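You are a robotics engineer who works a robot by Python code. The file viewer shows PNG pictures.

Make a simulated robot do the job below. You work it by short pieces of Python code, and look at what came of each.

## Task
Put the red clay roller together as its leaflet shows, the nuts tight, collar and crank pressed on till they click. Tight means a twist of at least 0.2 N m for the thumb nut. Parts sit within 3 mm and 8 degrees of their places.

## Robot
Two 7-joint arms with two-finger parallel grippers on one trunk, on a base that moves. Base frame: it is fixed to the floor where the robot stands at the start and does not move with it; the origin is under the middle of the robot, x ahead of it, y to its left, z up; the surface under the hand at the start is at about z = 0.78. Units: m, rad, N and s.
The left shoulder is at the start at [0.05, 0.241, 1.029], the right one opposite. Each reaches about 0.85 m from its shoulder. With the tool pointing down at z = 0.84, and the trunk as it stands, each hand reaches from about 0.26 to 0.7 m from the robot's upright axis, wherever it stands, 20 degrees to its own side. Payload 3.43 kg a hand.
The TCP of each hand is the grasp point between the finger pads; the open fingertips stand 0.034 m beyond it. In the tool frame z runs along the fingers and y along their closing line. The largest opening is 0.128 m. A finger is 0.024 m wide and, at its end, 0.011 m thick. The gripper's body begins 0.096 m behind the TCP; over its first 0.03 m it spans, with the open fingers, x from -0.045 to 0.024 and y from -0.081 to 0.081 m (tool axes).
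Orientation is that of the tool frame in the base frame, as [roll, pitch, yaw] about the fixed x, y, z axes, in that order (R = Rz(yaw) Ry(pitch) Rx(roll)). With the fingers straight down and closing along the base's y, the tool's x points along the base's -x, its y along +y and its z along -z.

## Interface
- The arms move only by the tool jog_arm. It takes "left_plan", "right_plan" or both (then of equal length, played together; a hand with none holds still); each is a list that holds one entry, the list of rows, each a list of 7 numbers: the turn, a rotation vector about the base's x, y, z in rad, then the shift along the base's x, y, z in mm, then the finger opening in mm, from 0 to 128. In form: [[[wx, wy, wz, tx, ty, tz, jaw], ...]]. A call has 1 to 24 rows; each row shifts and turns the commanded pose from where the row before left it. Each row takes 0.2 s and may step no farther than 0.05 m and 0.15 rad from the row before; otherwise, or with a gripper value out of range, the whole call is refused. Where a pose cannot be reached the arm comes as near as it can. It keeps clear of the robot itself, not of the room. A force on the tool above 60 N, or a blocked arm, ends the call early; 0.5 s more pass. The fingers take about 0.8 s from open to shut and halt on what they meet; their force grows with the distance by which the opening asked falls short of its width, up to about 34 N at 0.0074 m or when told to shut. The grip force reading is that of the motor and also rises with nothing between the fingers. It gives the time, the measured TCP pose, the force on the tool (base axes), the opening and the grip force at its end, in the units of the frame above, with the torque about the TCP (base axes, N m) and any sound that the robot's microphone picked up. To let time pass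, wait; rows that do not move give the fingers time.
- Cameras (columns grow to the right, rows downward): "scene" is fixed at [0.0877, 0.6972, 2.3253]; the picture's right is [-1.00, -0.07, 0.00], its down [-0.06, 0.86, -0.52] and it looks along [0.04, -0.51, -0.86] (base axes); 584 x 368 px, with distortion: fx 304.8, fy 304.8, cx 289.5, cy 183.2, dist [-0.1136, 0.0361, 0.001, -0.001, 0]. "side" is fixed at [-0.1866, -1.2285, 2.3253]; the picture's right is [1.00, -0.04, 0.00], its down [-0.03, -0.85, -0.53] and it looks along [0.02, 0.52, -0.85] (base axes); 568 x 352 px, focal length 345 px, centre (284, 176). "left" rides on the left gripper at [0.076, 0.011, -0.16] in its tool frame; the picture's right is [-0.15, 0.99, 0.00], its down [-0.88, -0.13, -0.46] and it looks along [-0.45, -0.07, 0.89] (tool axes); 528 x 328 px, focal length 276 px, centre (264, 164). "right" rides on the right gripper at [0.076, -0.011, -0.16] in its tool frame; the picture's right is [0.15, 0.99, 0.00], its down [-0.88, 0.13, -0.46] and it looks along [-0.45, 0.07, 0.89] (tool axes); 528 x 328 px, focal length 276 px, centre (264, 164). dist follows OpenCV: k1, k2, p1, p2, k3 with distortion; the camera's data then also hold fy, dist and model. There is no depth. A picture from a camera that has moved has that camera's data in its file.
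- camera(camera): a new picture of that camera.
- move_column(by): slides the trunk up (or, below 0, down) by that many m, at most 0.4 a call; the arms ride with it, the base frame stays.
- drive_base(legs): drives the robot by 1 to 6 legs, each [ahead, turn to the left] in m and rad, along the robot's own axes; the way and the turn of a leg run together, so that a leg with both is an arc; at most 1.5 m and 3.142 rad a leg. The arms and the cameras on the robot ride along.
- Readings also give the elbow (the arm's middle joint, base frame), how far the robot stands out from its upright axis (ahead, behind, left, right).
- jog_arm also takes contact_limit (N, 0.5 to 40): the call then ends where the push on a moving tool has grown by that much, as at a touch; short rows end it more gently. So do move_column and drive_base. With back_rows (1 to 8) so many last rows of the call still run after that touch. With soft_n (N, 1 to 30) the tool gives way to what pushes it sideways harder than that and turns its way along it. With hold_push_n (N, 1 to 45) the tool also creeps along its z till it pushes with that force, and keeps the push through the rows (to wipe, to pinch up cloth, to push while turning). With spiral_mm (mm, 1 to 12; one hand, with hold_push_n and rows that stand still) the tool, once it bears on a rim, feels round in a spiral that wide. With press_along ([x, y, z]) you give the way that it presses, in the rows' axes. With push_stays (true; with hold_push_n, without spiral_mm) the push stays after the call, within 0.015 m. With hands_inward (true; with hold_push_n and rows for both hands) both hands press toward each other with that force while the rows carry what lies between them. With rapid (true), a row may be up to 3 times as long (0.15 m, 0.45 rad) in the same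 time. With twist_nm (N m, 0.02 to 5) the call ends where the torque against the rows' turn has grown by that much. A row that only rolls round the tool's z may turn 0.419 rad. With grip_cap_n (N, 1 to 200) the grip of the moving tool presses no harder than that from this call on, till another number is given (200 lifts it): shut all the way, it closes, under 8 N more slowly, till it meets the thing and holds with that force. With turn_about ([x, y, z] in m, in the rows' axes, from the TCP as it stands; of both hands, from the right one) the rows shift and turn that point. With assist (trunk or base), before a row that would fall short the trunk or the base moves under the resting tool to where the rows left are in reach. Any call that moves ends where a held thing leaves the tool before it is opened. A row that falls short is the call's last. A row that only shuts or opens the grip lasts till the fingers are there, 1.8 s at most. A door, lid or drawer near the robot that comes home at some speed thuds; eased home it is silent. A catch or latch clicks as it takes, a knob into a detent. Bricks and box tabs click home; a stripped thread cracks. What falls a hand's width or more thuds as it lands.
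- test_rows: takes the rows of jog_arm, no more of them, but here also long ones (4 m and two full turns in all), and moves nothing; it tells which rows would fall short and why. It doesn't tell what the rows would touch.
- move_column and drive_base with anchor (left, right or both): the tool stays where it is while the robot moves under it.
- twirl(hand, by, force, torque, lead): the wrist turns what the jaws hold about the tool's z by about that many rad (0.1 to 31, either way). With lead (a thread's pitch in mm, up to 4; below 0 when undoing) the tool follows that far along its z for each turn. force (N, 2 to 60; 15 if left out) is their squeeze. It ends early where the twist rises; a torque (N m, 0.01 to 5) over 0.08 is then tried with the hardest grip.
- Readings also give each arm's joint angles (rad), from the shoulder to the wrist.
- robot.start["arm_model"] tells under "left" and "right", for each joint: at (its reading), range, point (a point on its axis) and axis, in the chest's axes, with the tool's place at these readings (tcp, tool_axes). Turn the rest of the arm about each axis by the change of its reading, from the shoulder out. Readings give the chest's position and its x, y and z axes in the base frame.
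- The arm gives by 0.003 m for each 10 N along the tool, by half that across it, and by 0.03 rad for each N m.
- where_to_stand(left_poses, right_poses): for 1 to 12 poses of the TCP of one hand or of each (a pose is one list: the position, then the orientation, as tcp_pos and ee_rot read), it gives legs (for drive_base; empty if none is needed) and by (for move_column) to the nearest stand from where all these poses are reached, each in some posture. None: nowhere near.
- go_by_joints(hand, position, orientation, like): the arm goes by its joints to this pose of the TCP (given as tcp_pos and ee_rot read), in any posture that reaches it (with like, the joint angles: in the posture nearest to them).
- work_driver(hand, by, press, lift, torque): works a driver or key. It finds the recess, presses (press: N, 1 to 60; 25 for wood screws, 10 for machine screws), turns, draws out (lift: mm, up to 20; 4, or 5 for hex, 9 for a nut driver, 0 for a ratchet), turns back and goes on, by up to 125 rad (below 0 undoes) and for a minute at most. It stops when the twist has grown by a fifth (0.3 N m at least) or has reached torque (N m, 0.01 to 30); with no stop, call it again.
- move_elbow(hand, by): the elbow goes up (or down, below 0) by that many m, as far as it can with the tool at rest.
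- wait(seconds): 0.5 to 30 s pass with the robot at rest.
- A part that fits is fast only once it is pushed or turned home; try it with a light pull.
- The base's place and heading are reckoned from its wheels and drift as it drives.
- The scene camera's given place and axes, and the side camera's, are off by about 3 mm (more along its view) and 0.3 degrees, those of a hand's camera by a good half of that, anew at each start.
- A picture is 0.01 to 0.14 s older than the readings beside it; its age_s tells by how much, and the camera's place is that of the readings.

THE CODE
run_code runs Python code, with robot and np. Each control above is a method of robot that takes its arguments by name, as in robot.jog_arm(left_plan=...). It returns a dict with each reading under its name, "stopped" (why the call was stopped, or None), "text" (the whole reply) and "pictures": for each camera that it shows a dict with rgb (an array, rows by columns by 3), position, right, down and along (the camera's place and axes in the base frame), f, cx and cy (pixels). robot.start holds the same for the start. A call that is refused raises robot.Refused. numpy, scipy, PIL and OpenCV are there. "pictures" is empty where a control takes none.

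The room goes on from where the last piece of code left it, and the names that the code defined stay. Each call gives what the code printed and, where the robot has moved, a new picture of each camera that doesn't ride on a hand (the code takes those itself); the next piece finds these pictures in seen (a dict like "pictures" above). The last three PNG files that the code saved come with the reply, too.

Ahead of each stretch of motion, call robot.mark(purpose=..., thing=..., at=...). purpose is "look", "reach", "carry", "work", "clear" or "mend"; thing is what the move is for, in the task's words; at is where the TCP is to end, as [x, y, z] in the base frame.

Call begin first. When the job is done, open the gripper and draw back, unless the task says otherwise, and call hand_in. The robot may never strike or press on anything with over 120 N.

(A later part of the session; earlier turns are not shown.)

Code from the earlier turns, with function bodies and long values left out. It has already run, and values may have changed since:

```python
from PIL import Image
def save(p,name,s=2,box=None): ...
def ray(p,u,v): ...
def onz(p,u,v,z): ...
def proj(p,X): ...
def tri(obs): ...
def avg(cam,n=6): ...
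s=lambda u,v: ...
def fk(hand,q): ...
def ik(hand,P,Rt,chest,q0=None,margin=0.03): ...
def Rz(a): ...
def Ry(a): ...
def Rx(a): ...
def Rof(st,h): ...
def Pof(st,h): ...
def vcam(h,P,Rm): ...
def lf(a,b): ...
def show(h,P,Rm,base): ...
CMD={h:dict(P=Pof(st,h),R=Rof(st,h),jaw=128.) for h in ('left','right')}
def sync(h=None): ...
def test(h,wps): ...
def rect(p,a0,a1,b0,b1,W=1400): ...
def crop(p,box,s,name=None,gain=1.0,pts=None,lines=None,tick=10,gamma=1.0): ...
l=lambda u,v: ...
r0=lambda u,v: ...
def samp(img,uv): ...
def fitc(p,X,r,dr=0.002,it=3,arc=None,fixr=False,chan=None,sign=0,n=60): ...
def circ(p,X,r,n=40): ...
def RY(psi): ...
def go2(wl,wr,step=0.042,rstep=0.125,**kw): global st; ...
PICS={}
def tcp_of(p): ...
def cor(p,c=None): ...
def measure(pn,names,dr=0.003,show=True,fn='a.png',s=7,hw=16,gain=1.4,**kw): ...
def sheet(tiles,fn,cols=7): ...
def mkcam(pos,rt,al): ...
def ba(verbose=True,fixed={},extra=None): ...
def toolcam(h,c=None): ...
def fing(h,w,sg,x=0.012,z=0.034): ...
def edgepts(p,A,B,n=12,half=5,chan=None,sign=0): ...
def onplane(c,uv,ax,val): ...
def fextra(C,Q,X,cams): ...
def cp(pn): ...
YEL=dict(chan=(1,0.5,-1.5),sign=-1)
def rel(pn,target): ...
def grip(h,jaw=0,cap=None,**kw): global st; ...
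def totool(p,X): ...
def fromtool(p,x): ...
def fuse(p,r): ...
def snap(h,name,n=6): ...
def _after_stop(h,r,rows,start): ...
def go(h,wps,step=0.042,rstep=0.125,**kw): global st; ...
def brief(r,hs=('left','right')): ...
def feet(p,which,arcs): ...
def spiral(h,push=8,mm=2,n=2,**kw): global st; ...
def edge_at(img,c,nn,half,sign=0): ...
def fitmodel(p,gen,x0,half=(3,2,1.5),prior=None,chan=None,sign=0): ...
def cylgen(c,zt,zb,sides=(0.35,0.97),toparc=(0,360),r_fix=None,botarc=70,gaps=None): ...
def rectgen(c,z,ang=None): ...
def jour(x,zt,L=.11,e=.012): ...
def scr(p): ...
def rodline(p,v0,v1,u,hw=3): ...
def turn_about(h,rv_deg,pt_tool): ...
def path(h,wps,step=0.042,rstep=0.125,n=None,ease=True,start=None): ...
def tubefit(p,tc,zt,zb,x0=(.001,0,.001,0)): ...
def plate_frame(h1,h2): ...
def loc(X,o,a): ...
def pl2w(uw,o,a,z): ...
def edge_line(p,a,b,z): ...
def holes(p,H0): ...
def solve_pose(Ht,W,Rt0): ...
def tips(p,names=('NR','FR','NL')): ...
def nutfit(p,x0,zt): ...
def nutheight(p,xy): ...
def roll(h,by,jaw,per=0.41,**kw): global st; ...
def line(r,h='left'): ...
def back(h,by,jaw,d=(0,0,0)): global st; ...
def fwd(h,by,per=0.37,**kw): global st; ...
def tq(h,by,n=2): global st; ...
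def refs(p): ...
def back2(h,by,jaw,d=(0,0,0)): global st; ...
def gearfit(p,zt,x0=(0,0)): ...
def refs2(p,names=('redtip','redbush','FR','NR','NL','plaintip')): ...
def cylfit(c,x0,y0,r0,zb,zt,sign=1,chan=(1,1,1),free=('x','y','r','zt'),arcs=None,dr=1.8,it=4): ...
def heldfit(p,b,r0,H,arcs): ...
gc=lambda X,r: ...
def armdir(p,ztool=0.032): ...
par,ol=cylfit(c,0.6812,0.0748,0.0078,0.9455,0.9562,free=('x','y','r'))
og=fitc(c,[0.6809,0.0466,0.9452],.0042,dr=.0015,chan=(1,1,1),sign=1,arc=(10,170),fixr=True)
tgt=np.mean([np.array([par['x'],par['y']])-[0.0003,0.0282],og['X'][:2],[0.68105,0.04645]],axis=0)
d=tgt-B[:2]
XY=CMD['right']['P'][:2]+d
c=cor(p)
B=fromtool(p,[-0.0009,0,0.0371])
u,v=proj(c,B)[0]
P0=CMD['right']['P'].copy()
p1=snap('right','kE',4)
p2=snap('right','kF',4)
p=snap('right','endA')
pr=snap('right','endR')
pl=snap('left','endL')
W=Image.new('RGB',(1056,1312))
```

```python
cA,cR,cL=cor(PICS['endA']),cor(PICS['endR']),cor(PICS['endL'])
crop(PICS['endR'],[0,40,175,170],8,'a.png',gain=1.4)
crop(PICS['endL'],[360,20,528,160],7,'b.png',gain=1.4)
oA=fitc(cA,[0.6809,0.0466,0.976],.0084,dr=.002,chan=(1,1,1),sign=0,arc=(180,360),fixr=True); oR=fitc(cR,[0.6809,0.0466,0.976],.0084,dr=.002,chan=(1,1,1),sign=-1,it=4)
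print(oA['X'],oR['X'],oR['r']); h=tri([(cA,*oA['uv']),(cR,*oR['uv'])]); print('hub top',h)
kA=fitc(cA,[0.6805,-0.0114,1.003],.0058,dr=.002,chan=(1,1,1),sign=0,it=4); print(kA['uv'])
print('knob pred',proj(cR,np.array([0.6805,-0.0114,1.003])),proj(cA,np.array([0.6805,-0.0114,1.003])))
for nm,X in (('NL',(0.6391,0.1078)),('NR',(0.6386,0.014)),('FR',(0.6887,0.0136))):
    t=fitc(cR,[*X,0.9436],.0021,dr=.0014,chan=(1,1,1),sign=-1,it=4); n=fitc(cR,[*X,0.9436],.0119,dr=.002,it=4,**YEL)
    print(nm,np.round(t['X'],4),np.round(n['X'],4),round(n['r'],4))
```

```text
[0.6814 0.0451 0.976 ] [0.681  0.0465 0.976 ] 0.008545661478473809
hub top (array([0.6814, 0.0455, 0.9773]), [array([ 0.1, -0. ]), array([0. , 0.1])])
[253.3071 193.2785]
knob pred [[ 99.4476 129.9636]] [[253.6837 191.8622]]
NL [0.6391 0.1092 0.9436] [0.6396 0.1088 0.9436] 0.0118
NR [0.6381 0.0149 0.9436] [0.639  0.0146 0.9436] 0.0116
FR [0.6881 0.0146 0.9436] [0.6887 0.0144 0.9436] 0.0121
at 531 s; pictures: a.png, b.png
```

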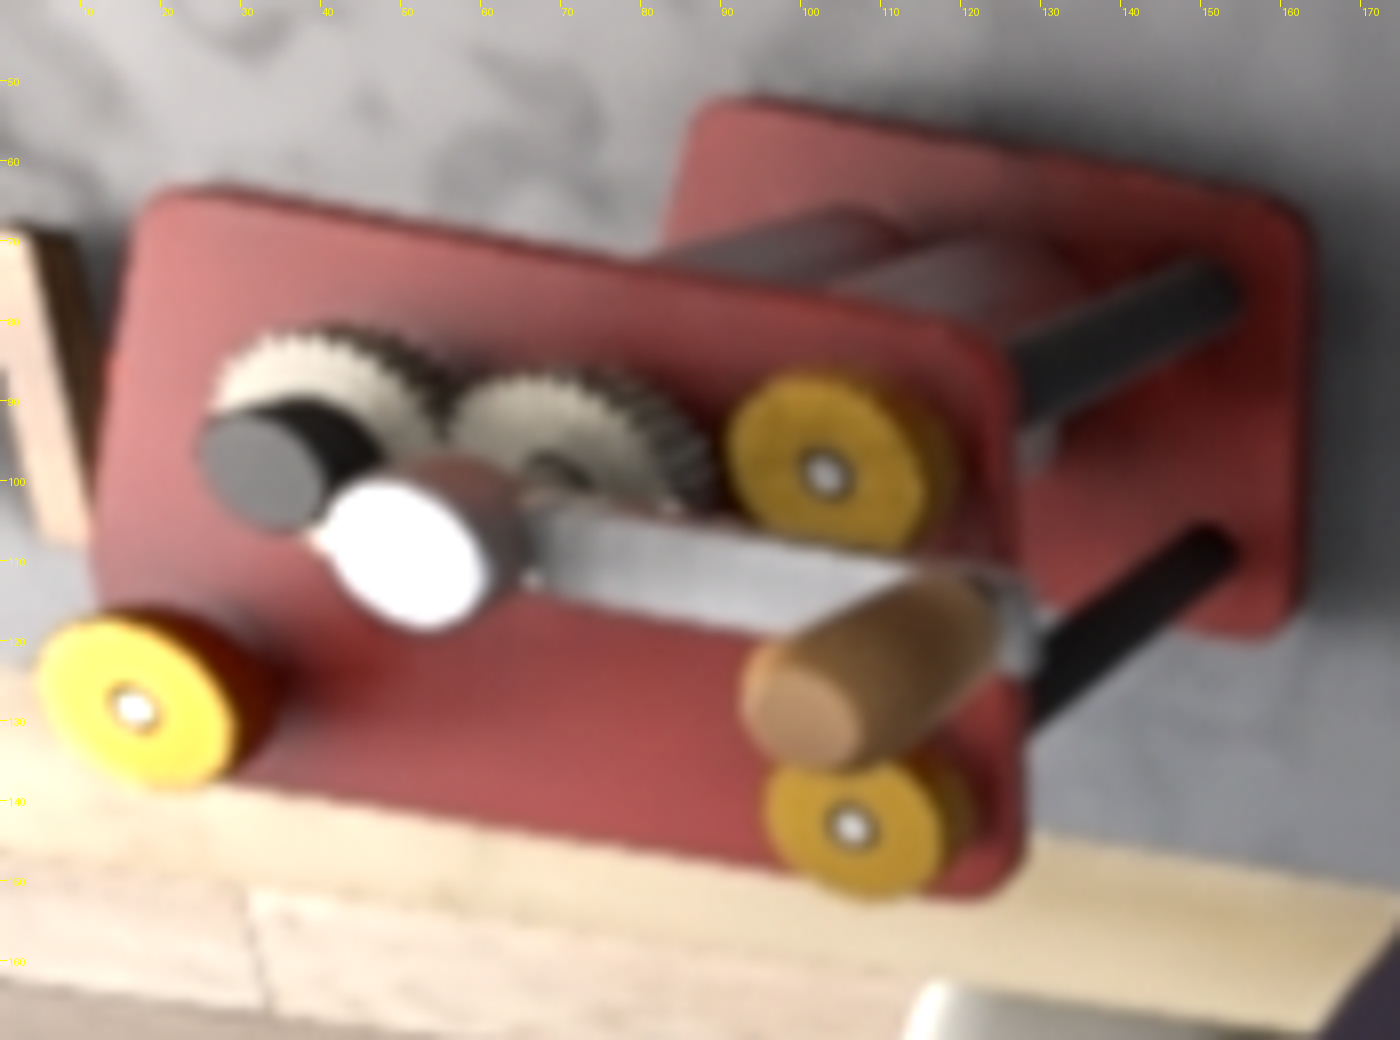

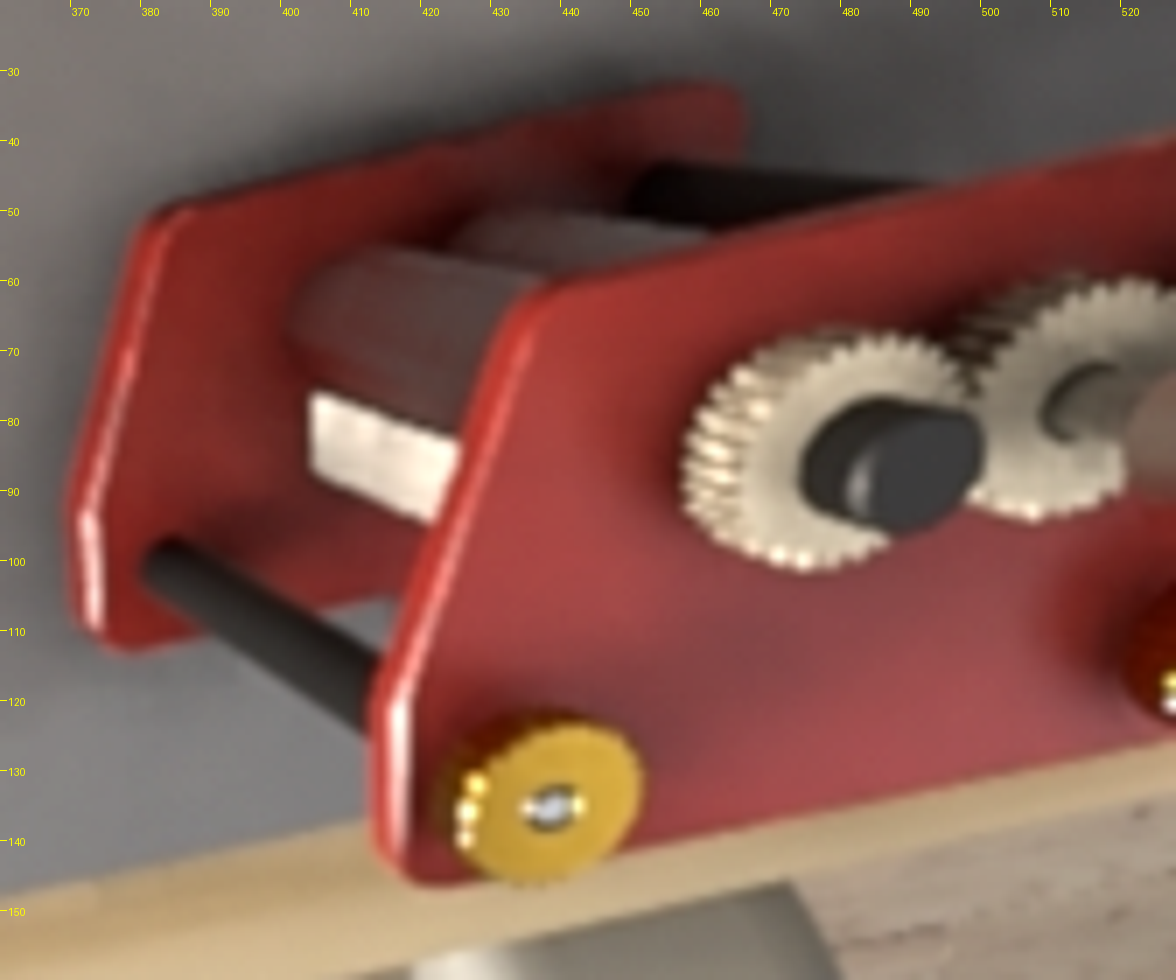

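Request:
hand_in()

```text
Handed in.
```

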